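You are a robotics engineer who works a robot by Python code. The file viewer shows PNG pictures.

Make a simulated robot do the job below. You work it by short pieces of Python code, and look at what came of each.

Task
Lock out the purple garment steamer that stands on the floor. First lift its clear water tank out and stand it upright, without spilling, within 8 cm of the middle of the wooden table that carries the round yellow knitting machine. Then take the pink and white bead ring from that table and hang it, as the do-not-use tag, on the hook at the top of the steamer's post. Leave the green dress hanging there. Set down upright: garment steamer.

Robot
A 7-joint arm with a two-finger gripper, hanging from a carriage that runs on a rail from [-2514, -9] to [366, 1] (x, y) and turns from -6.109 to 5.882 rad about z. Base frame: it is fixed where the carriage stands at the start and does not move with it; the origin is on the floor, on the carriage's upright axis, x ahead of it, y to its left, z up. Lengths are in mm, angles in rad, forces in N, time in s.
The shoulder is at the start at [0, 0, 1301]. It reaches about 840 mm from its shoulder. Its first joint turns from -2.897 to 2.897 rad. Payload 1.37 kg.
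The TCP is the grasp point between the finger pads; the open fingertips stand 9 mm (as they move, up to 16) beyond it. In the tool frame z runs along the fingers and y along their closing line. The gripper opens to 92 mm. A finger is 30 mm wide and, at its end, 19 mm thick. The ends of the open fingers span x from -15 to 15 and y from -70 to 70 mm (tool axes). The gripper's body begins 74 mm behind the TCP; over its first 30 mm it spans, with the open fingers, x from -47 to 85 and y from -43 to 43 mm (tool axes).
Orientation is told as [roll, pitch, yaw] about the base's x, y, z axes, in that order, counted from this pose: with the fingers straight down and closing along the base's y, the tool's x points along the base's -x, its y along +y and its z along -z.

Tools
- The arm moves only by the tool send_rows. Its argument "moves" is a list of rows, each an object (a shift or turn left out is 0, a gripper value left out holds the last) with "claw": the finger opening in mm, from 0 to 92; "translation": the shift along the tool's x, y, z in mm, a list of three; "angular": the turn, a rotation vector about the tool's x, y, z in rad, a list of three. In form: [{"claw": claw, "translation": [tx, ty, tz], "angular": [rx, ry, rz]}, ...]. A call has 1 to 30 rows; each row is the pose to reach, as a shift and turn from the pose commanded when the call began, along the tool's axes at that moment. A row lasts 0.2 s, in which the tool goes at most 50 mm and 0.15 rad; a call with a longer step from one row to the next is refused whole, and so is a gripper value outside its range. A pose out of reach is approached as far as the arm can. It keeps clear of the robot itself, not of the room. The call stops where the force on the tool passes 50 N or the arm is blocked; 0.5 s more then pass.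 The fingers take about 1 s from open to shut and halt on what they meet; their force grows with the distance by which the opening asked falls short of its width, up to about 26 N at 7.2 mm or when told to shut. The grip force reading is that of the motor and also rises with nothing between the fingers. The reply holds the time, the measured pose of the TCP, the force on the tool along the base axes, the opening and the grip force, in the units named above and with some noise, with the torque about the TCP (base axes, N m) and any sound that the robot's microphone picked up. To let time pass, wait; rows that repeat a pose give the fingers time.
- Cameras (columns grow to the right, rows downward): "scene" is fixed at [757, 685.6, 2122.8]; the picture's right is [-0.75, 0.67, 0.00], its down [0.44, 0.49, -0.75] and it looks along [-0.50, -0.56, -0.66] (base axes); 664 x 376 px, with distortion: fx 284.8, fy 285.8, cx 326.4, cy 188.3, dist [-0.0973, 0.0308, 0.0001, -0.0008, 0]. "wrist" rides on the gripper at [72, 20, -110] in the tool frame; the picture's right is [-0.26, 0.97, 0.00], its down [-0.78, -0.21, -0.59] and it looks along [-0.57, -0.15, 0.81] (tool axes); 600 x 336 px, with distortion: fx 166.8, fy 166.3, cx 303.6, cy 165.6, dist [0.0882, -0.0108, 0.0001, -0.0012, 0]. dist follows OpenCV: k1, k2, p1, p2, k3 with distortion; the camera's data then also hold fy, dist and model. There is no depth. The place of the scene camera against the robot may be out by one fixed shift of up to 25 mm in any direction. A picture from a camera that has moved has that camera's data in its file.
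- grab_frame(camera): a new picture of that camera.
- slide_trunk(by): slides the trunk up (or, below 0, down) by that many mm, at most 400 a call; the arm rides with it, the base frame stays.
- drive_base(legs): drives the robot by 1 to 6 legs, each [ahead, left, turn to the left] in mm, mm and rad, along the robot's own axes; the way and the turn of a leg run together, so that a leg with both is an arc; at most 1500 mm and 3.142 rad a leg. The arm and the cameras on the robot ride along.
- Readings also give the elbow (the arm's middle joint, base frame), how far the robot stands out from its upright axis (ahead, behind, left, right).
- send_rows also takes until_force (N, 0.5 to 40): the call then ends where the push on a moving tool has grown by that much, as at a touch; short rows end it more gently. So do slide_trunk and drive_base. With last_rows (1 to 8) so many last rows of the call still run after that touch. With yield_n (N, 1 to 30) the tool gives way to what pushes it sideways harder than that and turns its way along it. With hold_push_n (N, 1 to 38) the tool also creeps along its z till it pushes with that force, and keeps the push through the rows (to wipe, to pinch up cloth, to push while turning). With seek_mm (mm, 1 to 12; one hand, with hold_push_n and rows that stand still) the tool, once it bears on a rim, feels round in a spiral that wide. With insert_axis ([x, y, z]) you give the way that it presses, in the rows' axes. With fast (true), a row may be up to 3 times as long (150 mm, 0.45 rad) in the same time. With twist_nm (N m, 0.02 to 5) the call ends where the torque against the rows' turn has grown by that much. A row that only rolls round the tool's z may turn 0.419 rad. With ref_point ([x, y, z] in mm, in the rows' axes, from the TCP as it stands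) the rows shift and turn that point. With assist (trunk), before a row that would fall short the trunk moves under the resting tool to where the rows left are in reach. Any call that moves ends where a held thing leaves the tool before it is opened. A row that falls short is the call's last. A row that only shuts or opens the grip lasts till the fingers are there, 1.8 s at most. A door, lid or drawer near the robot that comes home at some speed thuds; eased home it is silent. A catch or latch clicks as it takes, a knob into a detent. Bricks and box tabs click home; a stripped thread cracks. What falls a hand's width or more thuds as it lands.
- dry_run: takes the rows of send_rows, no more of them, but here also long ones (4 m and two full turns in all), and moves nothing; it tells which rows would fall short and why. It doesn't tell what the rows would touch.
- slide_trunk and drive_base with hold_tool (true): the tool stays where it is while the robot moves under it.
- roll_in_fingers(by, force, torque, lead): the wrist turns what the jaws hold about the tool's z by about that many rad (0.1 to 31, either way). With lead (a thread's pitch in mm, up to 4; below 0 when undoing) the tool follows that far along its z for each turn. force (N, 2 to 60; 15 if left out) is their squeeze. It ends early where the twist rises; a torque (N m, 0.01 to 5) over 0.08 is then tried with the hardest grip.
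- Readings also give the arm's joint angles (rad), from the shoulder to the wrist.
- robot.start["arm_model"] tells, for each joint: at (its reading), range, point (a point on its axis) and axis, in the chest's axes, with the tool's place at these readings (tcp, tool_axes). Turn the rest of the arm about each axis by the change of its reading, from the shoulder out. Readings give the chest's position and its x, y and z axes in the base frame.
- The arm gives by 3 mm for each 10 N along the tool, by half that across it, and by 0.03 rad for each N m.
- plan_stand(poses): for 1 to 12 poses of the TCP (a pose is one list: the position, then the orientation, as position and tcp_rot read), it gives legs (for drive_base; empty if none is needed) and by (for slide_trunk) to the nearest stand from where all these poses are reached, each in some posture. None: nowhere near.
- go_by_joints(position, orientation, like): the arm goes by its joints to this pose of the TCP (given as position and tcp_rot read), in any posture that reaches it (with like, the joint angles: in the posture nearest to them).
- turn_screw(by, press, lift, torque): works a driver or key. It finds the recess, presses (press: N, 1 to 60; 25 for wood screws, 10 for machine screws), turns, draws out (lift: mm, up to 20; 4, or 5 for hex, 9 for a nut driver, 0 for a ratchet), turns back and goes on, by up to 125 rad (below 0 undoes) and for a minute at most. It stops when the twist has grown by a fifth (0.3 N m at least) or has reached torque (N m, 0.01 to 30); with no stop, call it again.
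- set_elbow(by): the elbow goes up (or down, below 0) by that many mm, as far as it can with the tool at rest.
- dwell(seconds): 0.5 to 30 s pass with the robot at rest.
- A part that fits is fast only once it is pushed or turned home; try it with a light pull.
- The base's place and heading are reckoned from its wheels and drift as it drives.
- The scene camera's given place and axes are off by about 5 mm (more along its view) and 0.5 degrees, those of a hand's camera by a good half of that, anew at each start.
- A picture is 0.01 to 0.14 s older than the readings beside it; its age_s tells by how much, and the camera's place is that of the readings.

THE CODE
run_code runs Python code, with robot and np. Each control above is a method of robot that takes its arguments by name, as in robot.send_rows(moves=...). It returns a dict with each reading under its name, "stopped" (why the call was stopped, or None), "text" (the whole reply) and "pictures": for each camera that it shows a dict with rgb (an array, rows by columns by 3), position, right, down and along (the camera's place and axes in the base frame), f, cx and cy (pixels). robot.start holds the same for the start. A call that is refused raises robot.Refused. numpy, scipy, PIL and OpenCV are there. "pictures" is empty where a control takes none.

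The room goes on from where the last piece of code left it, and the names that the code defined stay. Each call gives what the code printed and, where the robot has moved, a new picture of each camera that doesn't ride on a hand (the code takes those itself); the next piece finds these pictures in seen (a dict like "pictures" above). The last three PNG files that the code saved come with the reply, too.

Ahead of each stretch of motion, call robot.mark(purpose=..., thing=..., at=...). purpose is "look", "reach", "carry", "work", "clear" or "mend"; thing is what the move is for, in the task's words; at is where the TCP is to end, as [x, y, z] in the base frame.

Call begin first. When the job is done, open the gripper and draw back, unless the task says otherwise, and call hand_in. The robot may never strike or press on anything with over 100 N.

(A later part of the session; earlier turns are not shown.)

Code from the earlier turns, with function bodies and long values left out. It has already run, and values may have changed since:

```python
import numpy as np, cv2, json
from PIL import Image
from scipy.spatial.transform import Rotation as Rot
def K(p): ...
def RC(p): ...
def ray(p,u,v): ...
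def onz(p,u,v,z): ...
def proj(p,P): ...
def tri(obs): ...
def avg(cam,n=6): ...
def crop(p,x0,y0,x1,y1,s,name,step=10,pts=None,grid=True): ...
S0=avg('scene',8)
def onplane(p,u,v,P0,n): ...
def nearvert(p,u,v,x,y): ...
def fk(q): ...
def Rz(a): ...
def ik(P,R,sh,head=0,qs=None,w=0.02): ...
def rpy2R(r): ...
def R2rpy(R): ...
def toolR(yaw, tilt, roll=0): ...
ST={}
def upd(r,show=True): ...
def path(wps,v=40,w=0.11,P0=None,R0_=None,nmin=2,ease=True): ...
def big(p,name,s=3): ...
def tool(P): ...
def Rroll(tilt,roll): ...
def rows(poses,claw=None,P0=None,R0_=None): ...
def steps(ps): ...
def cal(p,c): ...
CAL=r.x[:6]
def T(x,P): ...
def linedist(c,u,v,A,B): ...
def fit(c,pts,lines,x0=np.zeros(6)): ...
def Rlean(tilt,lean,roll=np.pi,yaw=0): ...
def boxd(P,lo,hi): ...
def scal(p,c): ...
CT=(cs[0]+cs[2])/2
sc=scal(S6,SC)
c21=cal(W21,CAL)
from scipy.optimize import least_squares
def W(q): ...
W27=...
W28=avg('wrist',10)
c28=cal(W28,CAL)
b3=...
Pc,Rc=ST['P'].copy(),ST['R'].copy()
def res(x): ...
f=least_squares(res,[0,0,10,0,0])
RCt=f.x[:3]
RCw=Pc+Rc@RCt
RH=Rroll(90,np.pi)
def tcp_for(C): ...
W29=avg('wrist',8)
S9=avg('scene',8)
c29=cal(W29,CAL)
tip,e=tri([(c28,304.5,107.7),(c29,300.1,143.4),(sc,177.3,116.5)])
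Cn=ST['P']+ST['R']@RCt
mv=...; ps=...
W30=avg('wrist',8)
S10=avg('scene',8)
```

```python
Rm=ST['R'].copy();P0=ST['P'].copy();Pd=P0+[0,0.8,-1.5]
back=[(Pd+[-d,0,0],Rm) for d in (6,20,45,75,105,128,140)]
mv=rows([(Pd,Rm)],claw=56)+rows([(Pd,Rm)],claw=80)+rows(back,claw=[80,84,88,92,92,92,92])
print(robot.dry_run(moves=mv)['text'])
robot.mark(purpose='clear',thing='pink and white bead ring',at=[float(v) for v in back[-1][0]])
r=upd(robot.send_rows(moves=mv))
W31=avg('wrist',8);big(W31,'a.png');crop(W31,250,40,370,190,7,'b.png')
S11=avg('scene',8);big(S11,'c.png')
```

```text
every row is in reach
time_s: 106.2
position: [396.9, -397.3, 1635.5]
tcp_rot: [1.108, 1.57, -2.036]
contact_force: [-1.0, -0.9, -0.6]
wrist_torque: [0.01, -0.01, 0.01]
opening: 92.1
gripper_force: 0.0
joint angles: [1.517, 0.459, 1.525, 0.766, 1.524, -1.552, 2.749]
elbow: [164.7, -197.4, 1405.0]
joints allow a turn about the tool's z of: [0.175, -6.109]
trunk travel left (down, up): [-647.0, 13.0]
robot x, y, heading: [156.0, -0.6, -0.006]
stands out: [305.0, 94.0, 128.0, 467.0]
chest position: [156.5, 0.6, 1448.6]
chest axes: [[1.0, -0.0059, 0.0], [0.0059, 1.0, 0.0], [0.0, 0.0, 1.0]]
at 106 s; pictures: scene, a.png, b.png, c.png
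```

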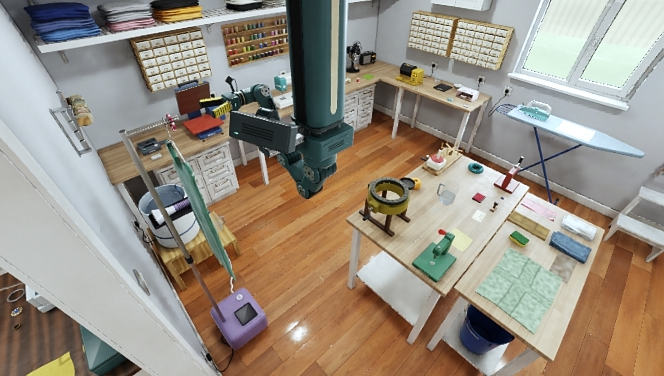

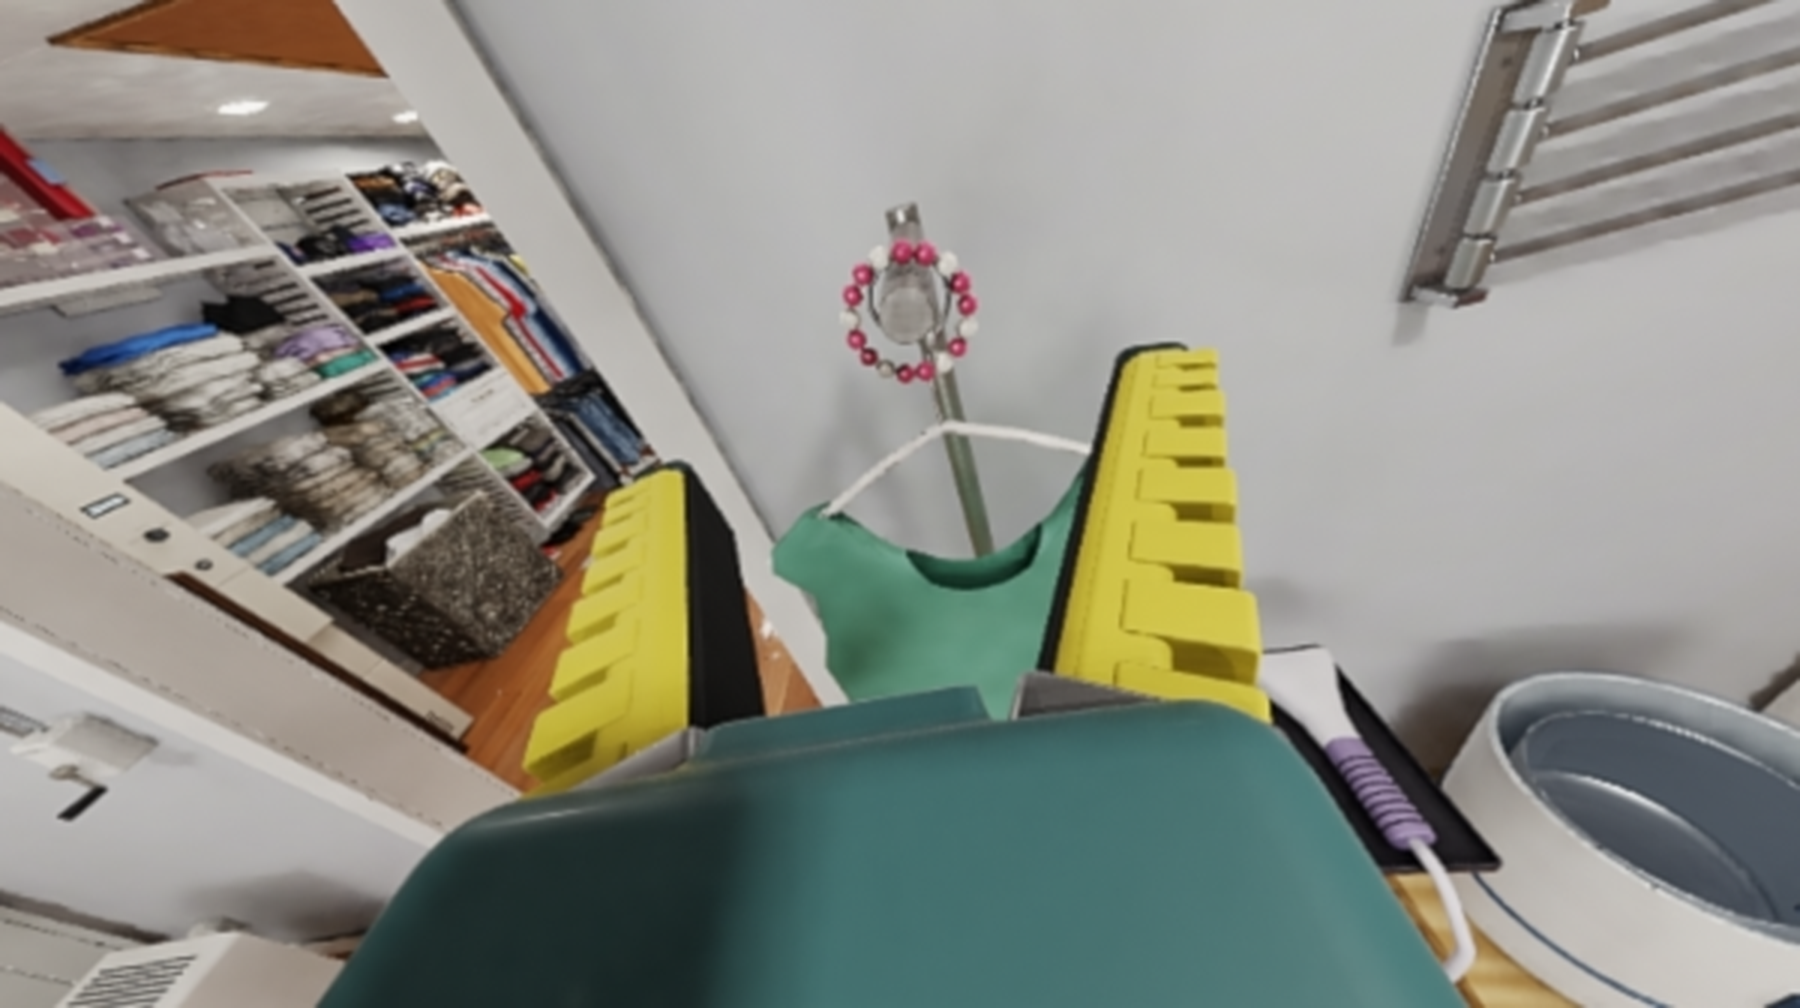

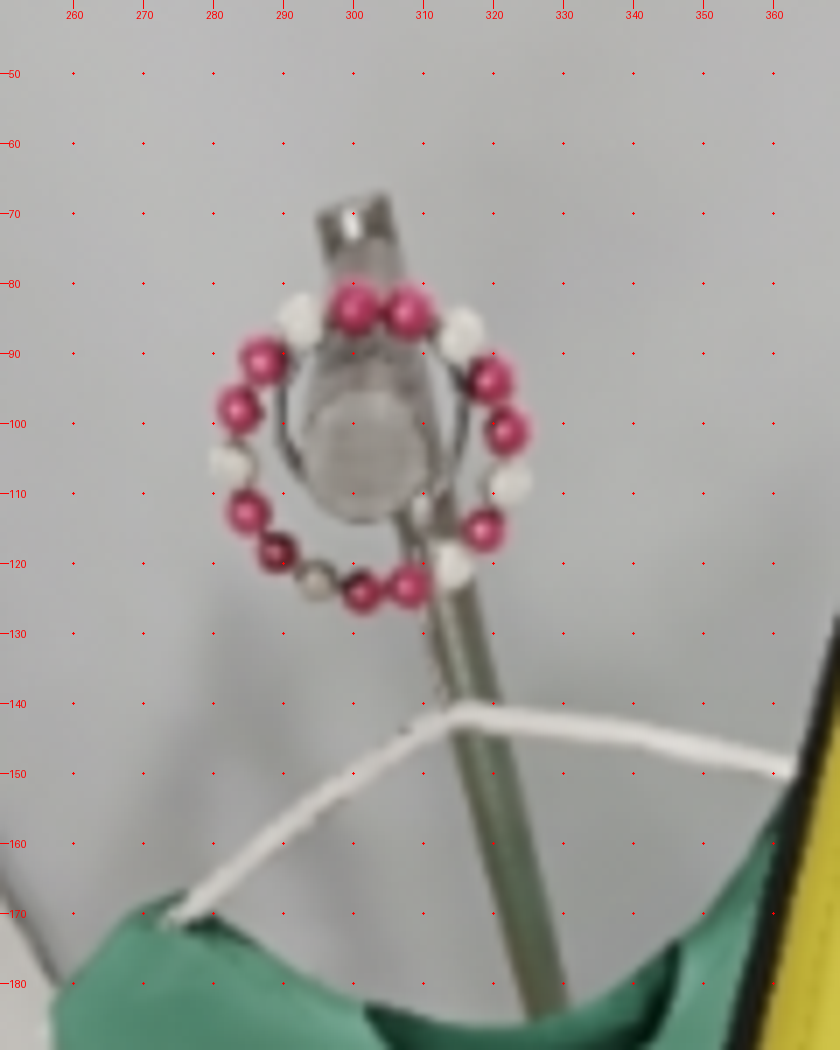

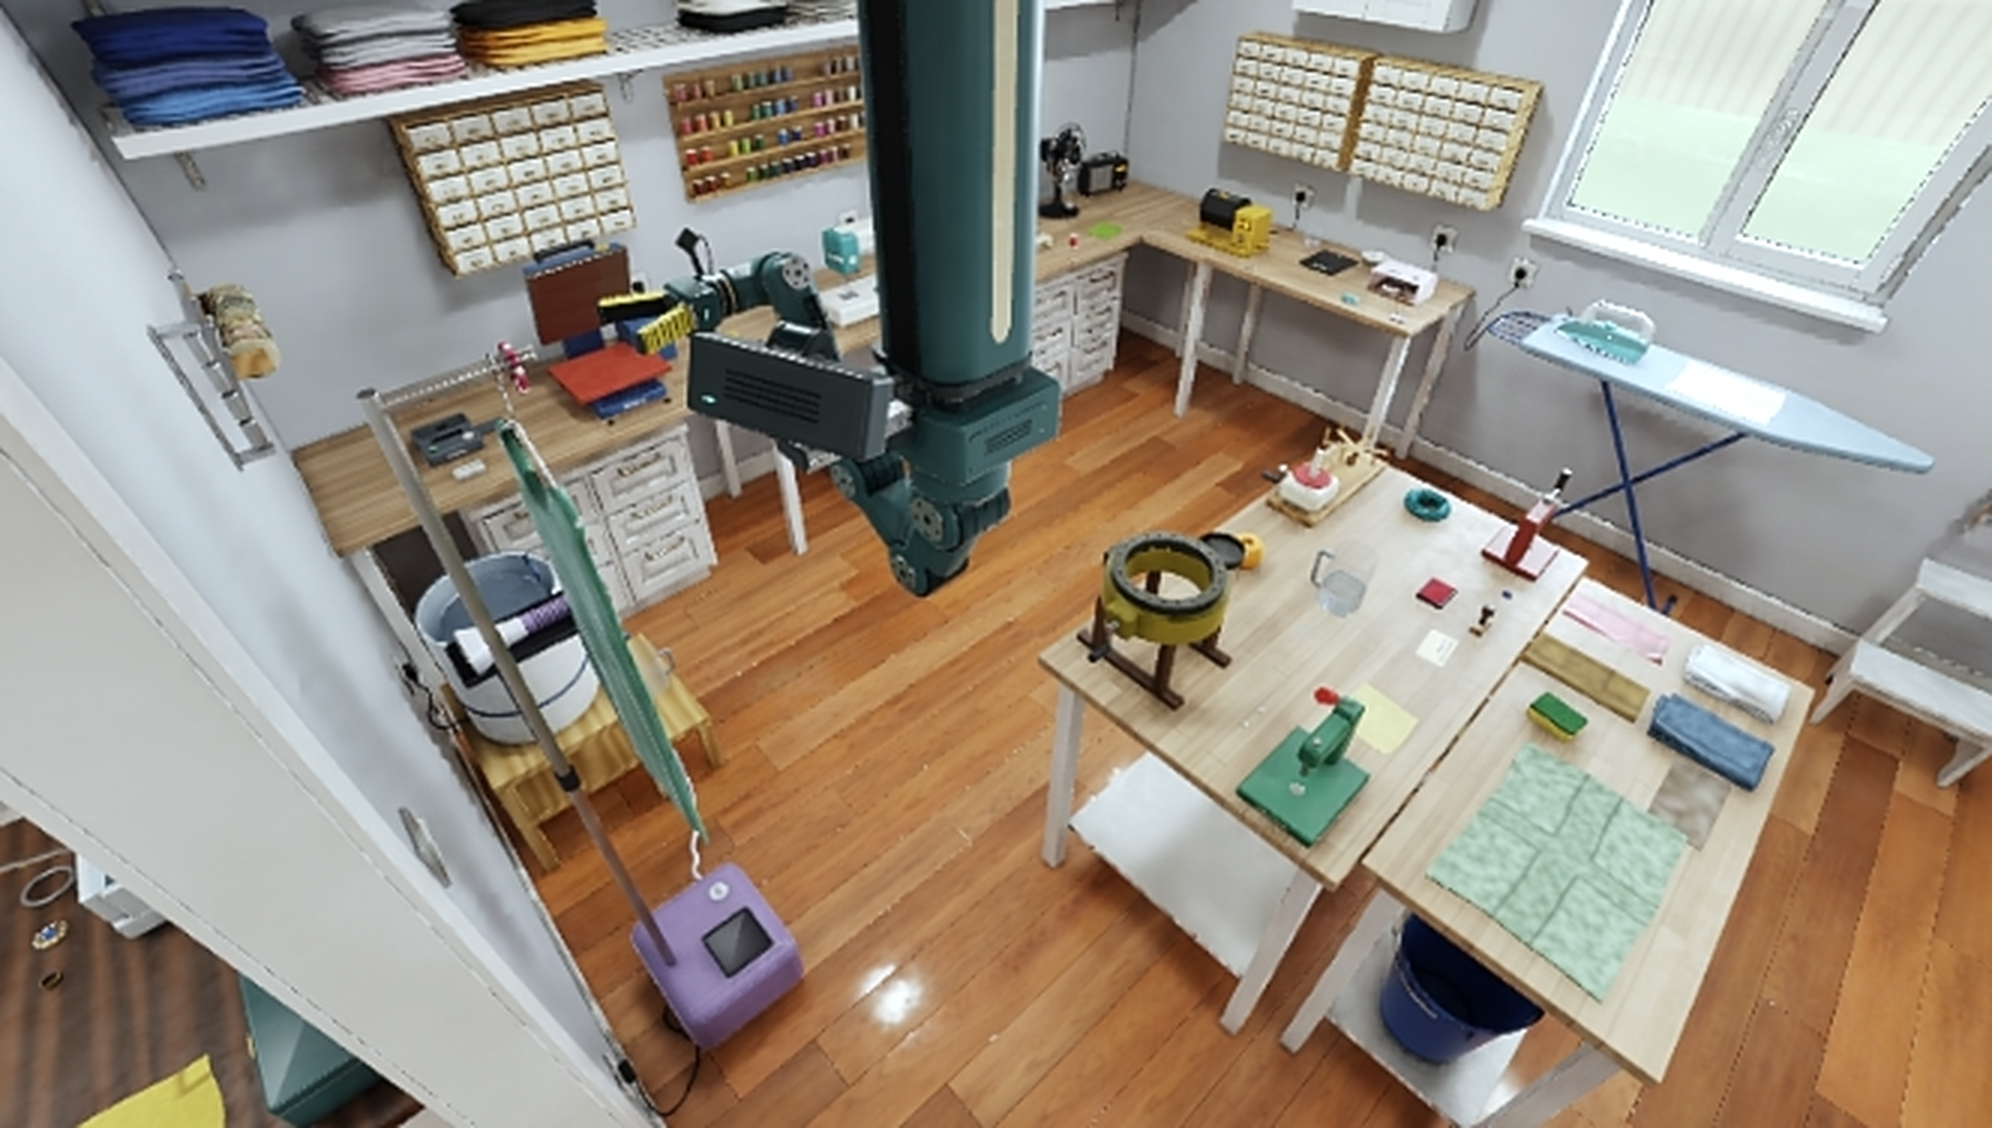

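```python
import time
time.sleep(3)
W32=avg('wrist',4);S12=avg('scene',8)
print('wrist change near ring',np.abs(W32['rgb'][70:135,275:330].astype(int)-W31['rgb'][70:135,275:330]).mean())
print('tank base',onz(sc,446,200.8,798),'table middle',CT,'wrist measure',onz(c21,320,101,798))
d=np.abs(S12['rgb'].astype(int)-S0['rgb'].astype(int)).max(2)
Image.fromarray(np.clip(d*4,0,255).astype(np.uint8)).resize((1992,1128),Image.NEAREST).save('a.png')
crop(S12,150,100,195,145,20,'b.png',step=5)
```

```text
wrist change near ring 4.544335664335664
tank base [-800.488  204.178  798.   ] table middle [-795.645  206.901  797.   ] wrist measure [-790.519  206.811  798.   ]
at 106 s; pictures: a.png, b.png
```

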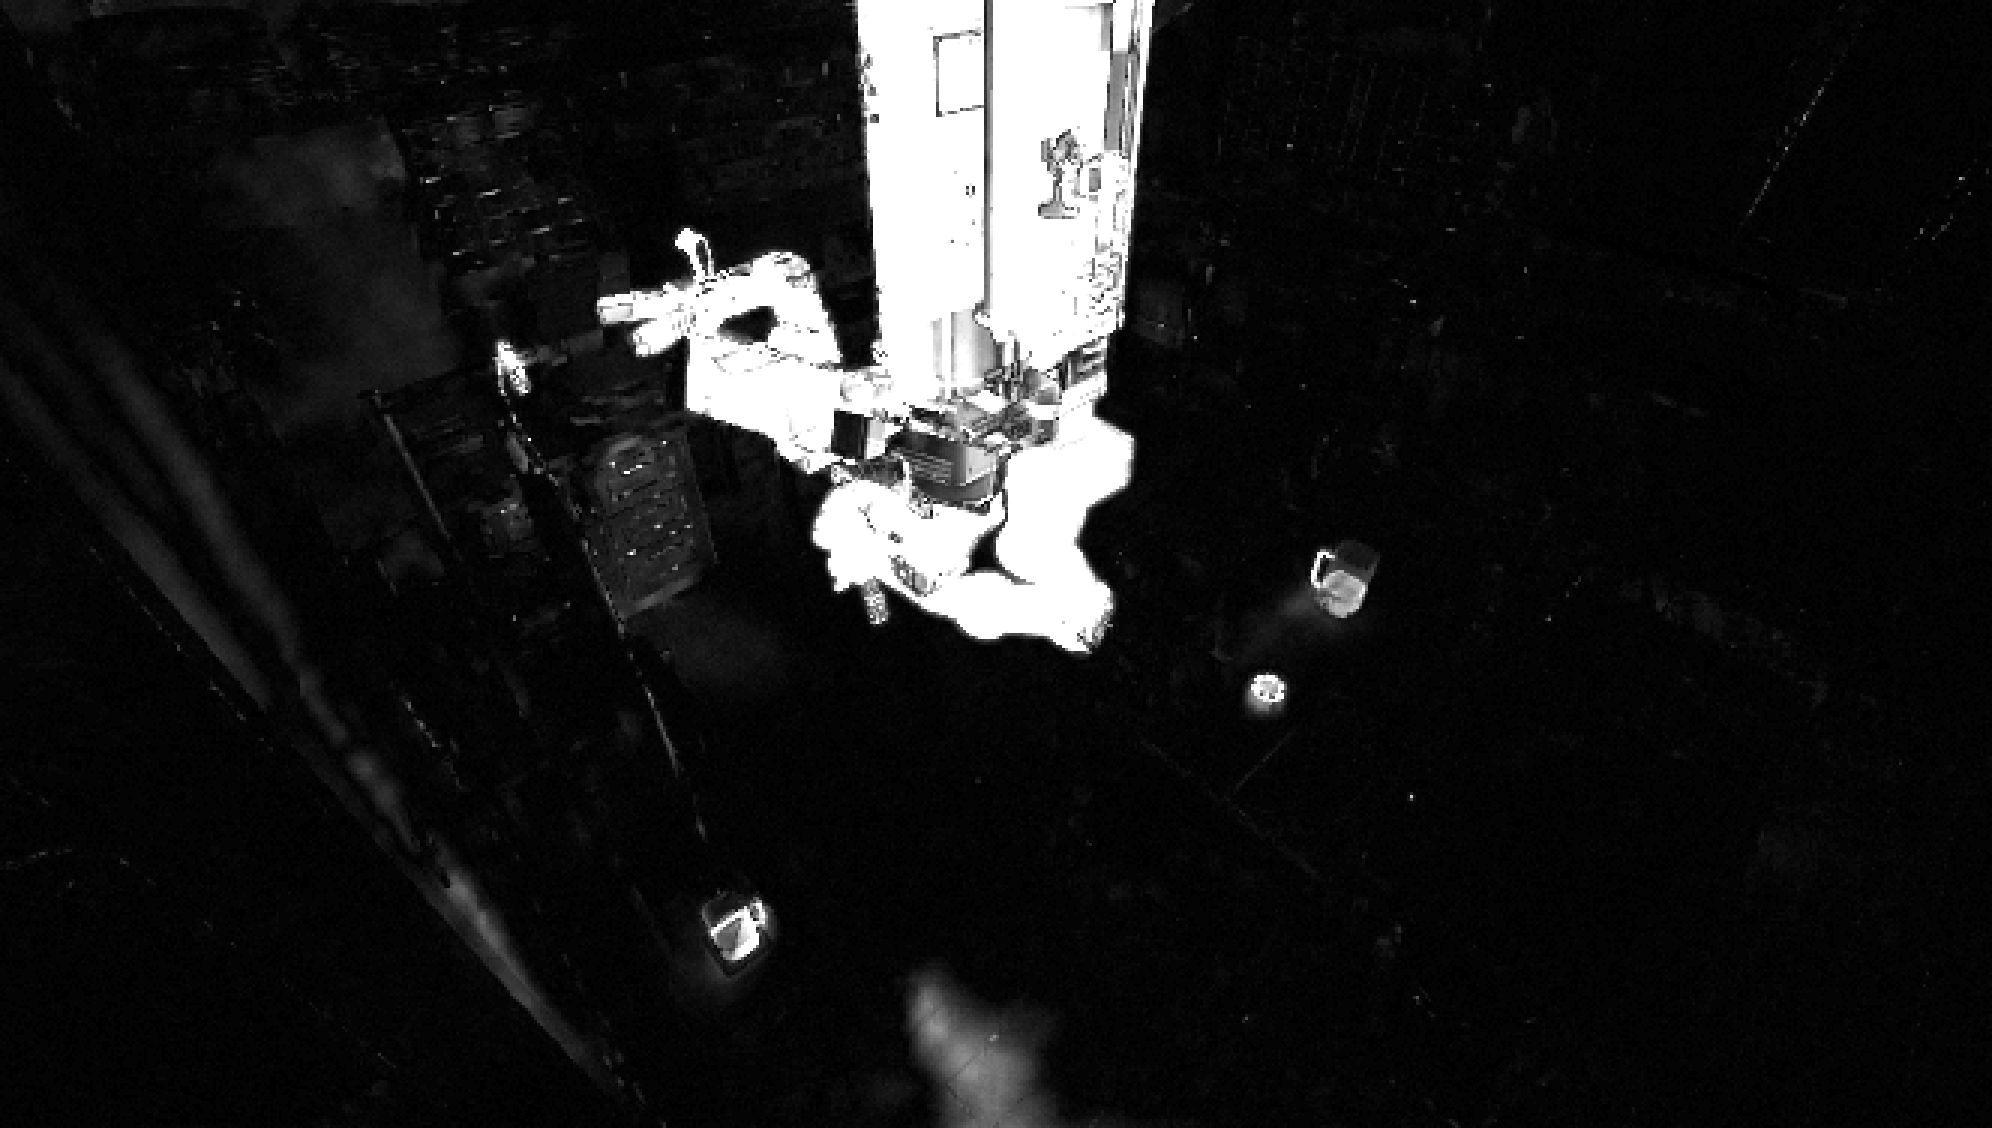

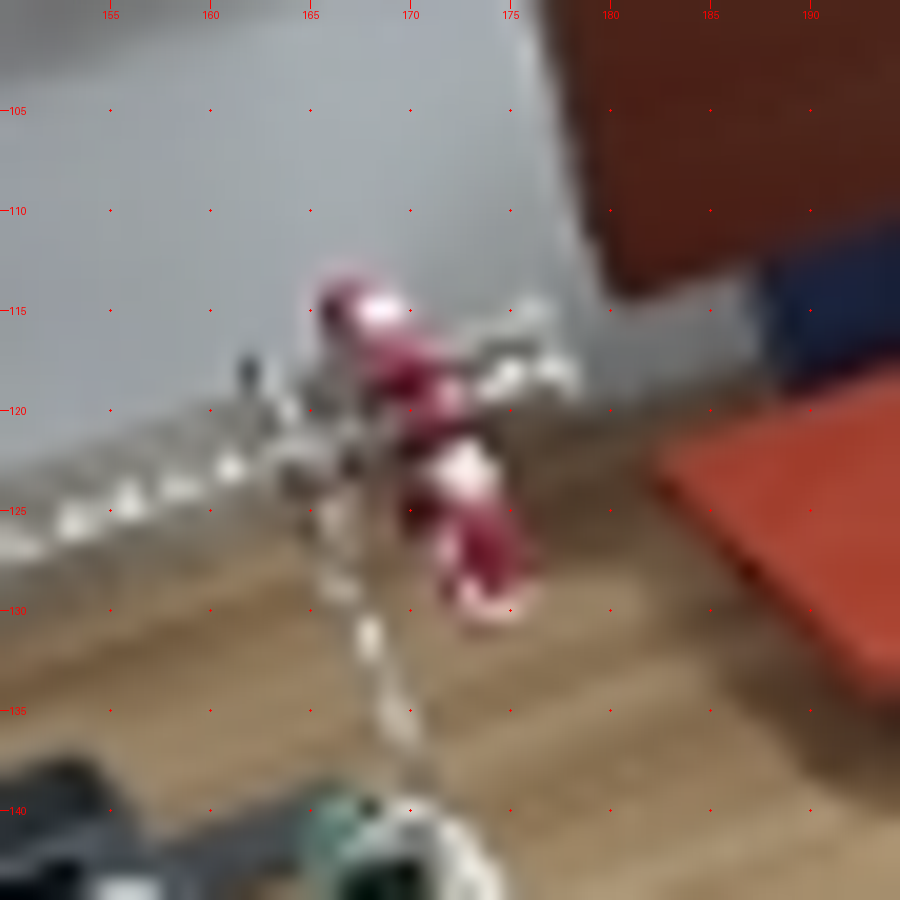

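```python
r=robot.dwell(seconds=3);print(r['time_s'],r['opening'])
A=[robot.grab_frame(camera='wrist')['pictures']['wrist'] for _ in range(3)]
print([np.abs(A[i]['rgb'][70:135,275:330].astype(int)-A[i+1]['rgb'][70:135,275:330]).mean().round(2) for i in range(2)])
crop(A[-1],250,40,370,190,7,'a.png')
crop(avg('scene',6),150,100,195,145,20,'b.png',step=5)
```

```text
109.2 92.1
[np.float64(9.92), np.float64(5.19)]
at 109 s; pictures: scene, a.png, b.png
```

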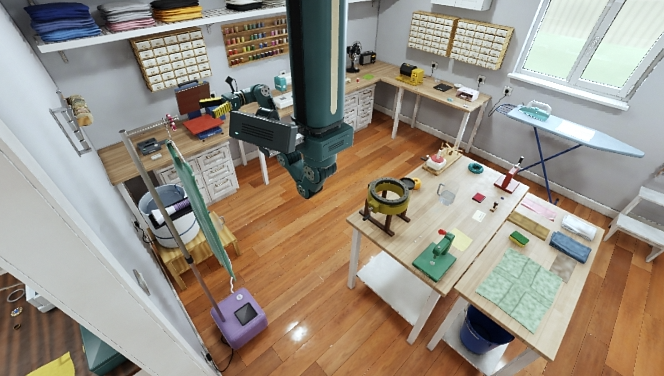

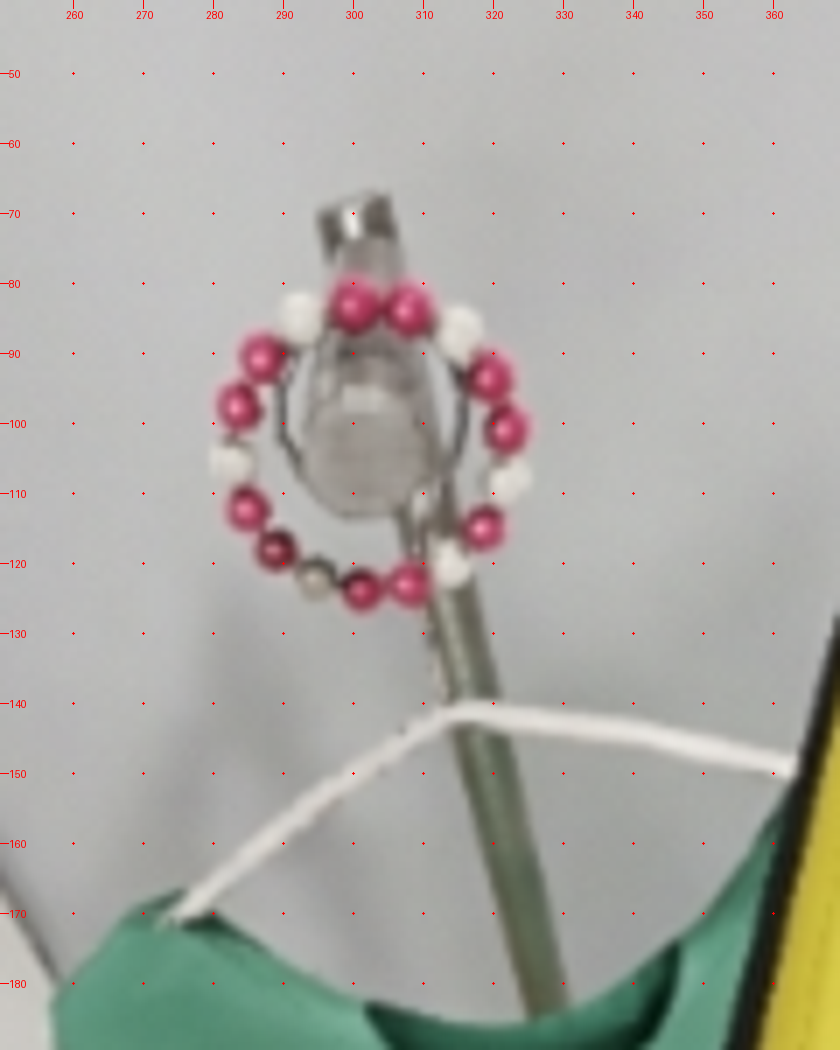

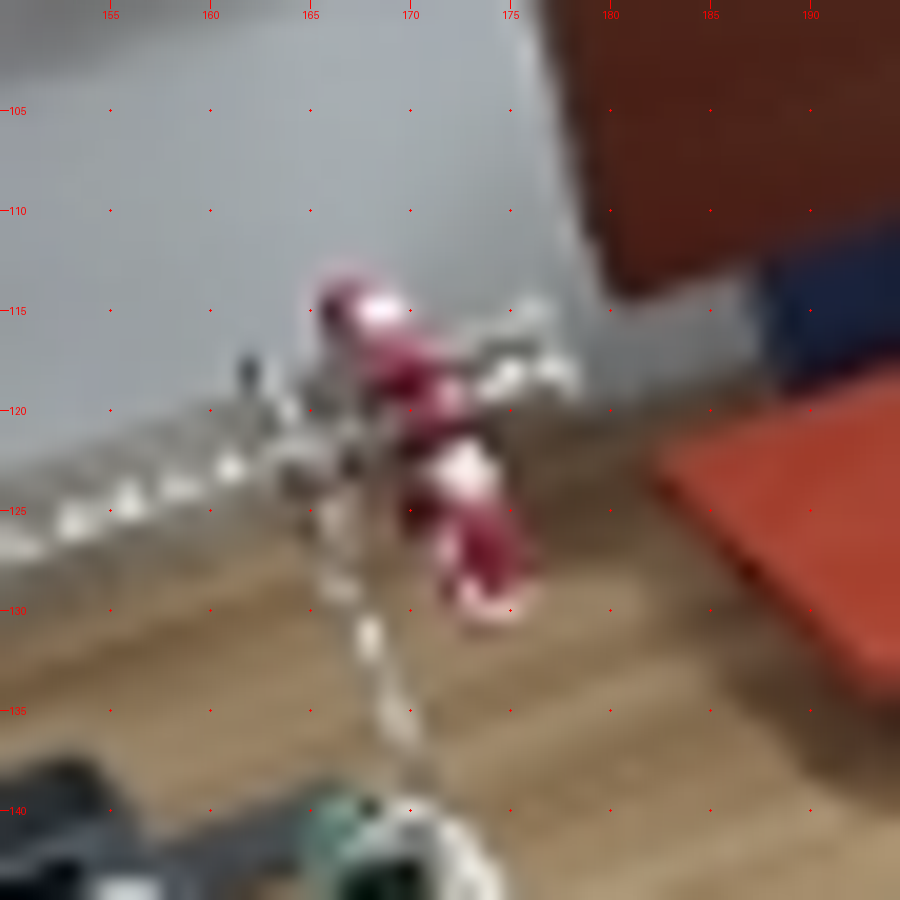

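Request:
hand_in()

```text
Handed in.
```

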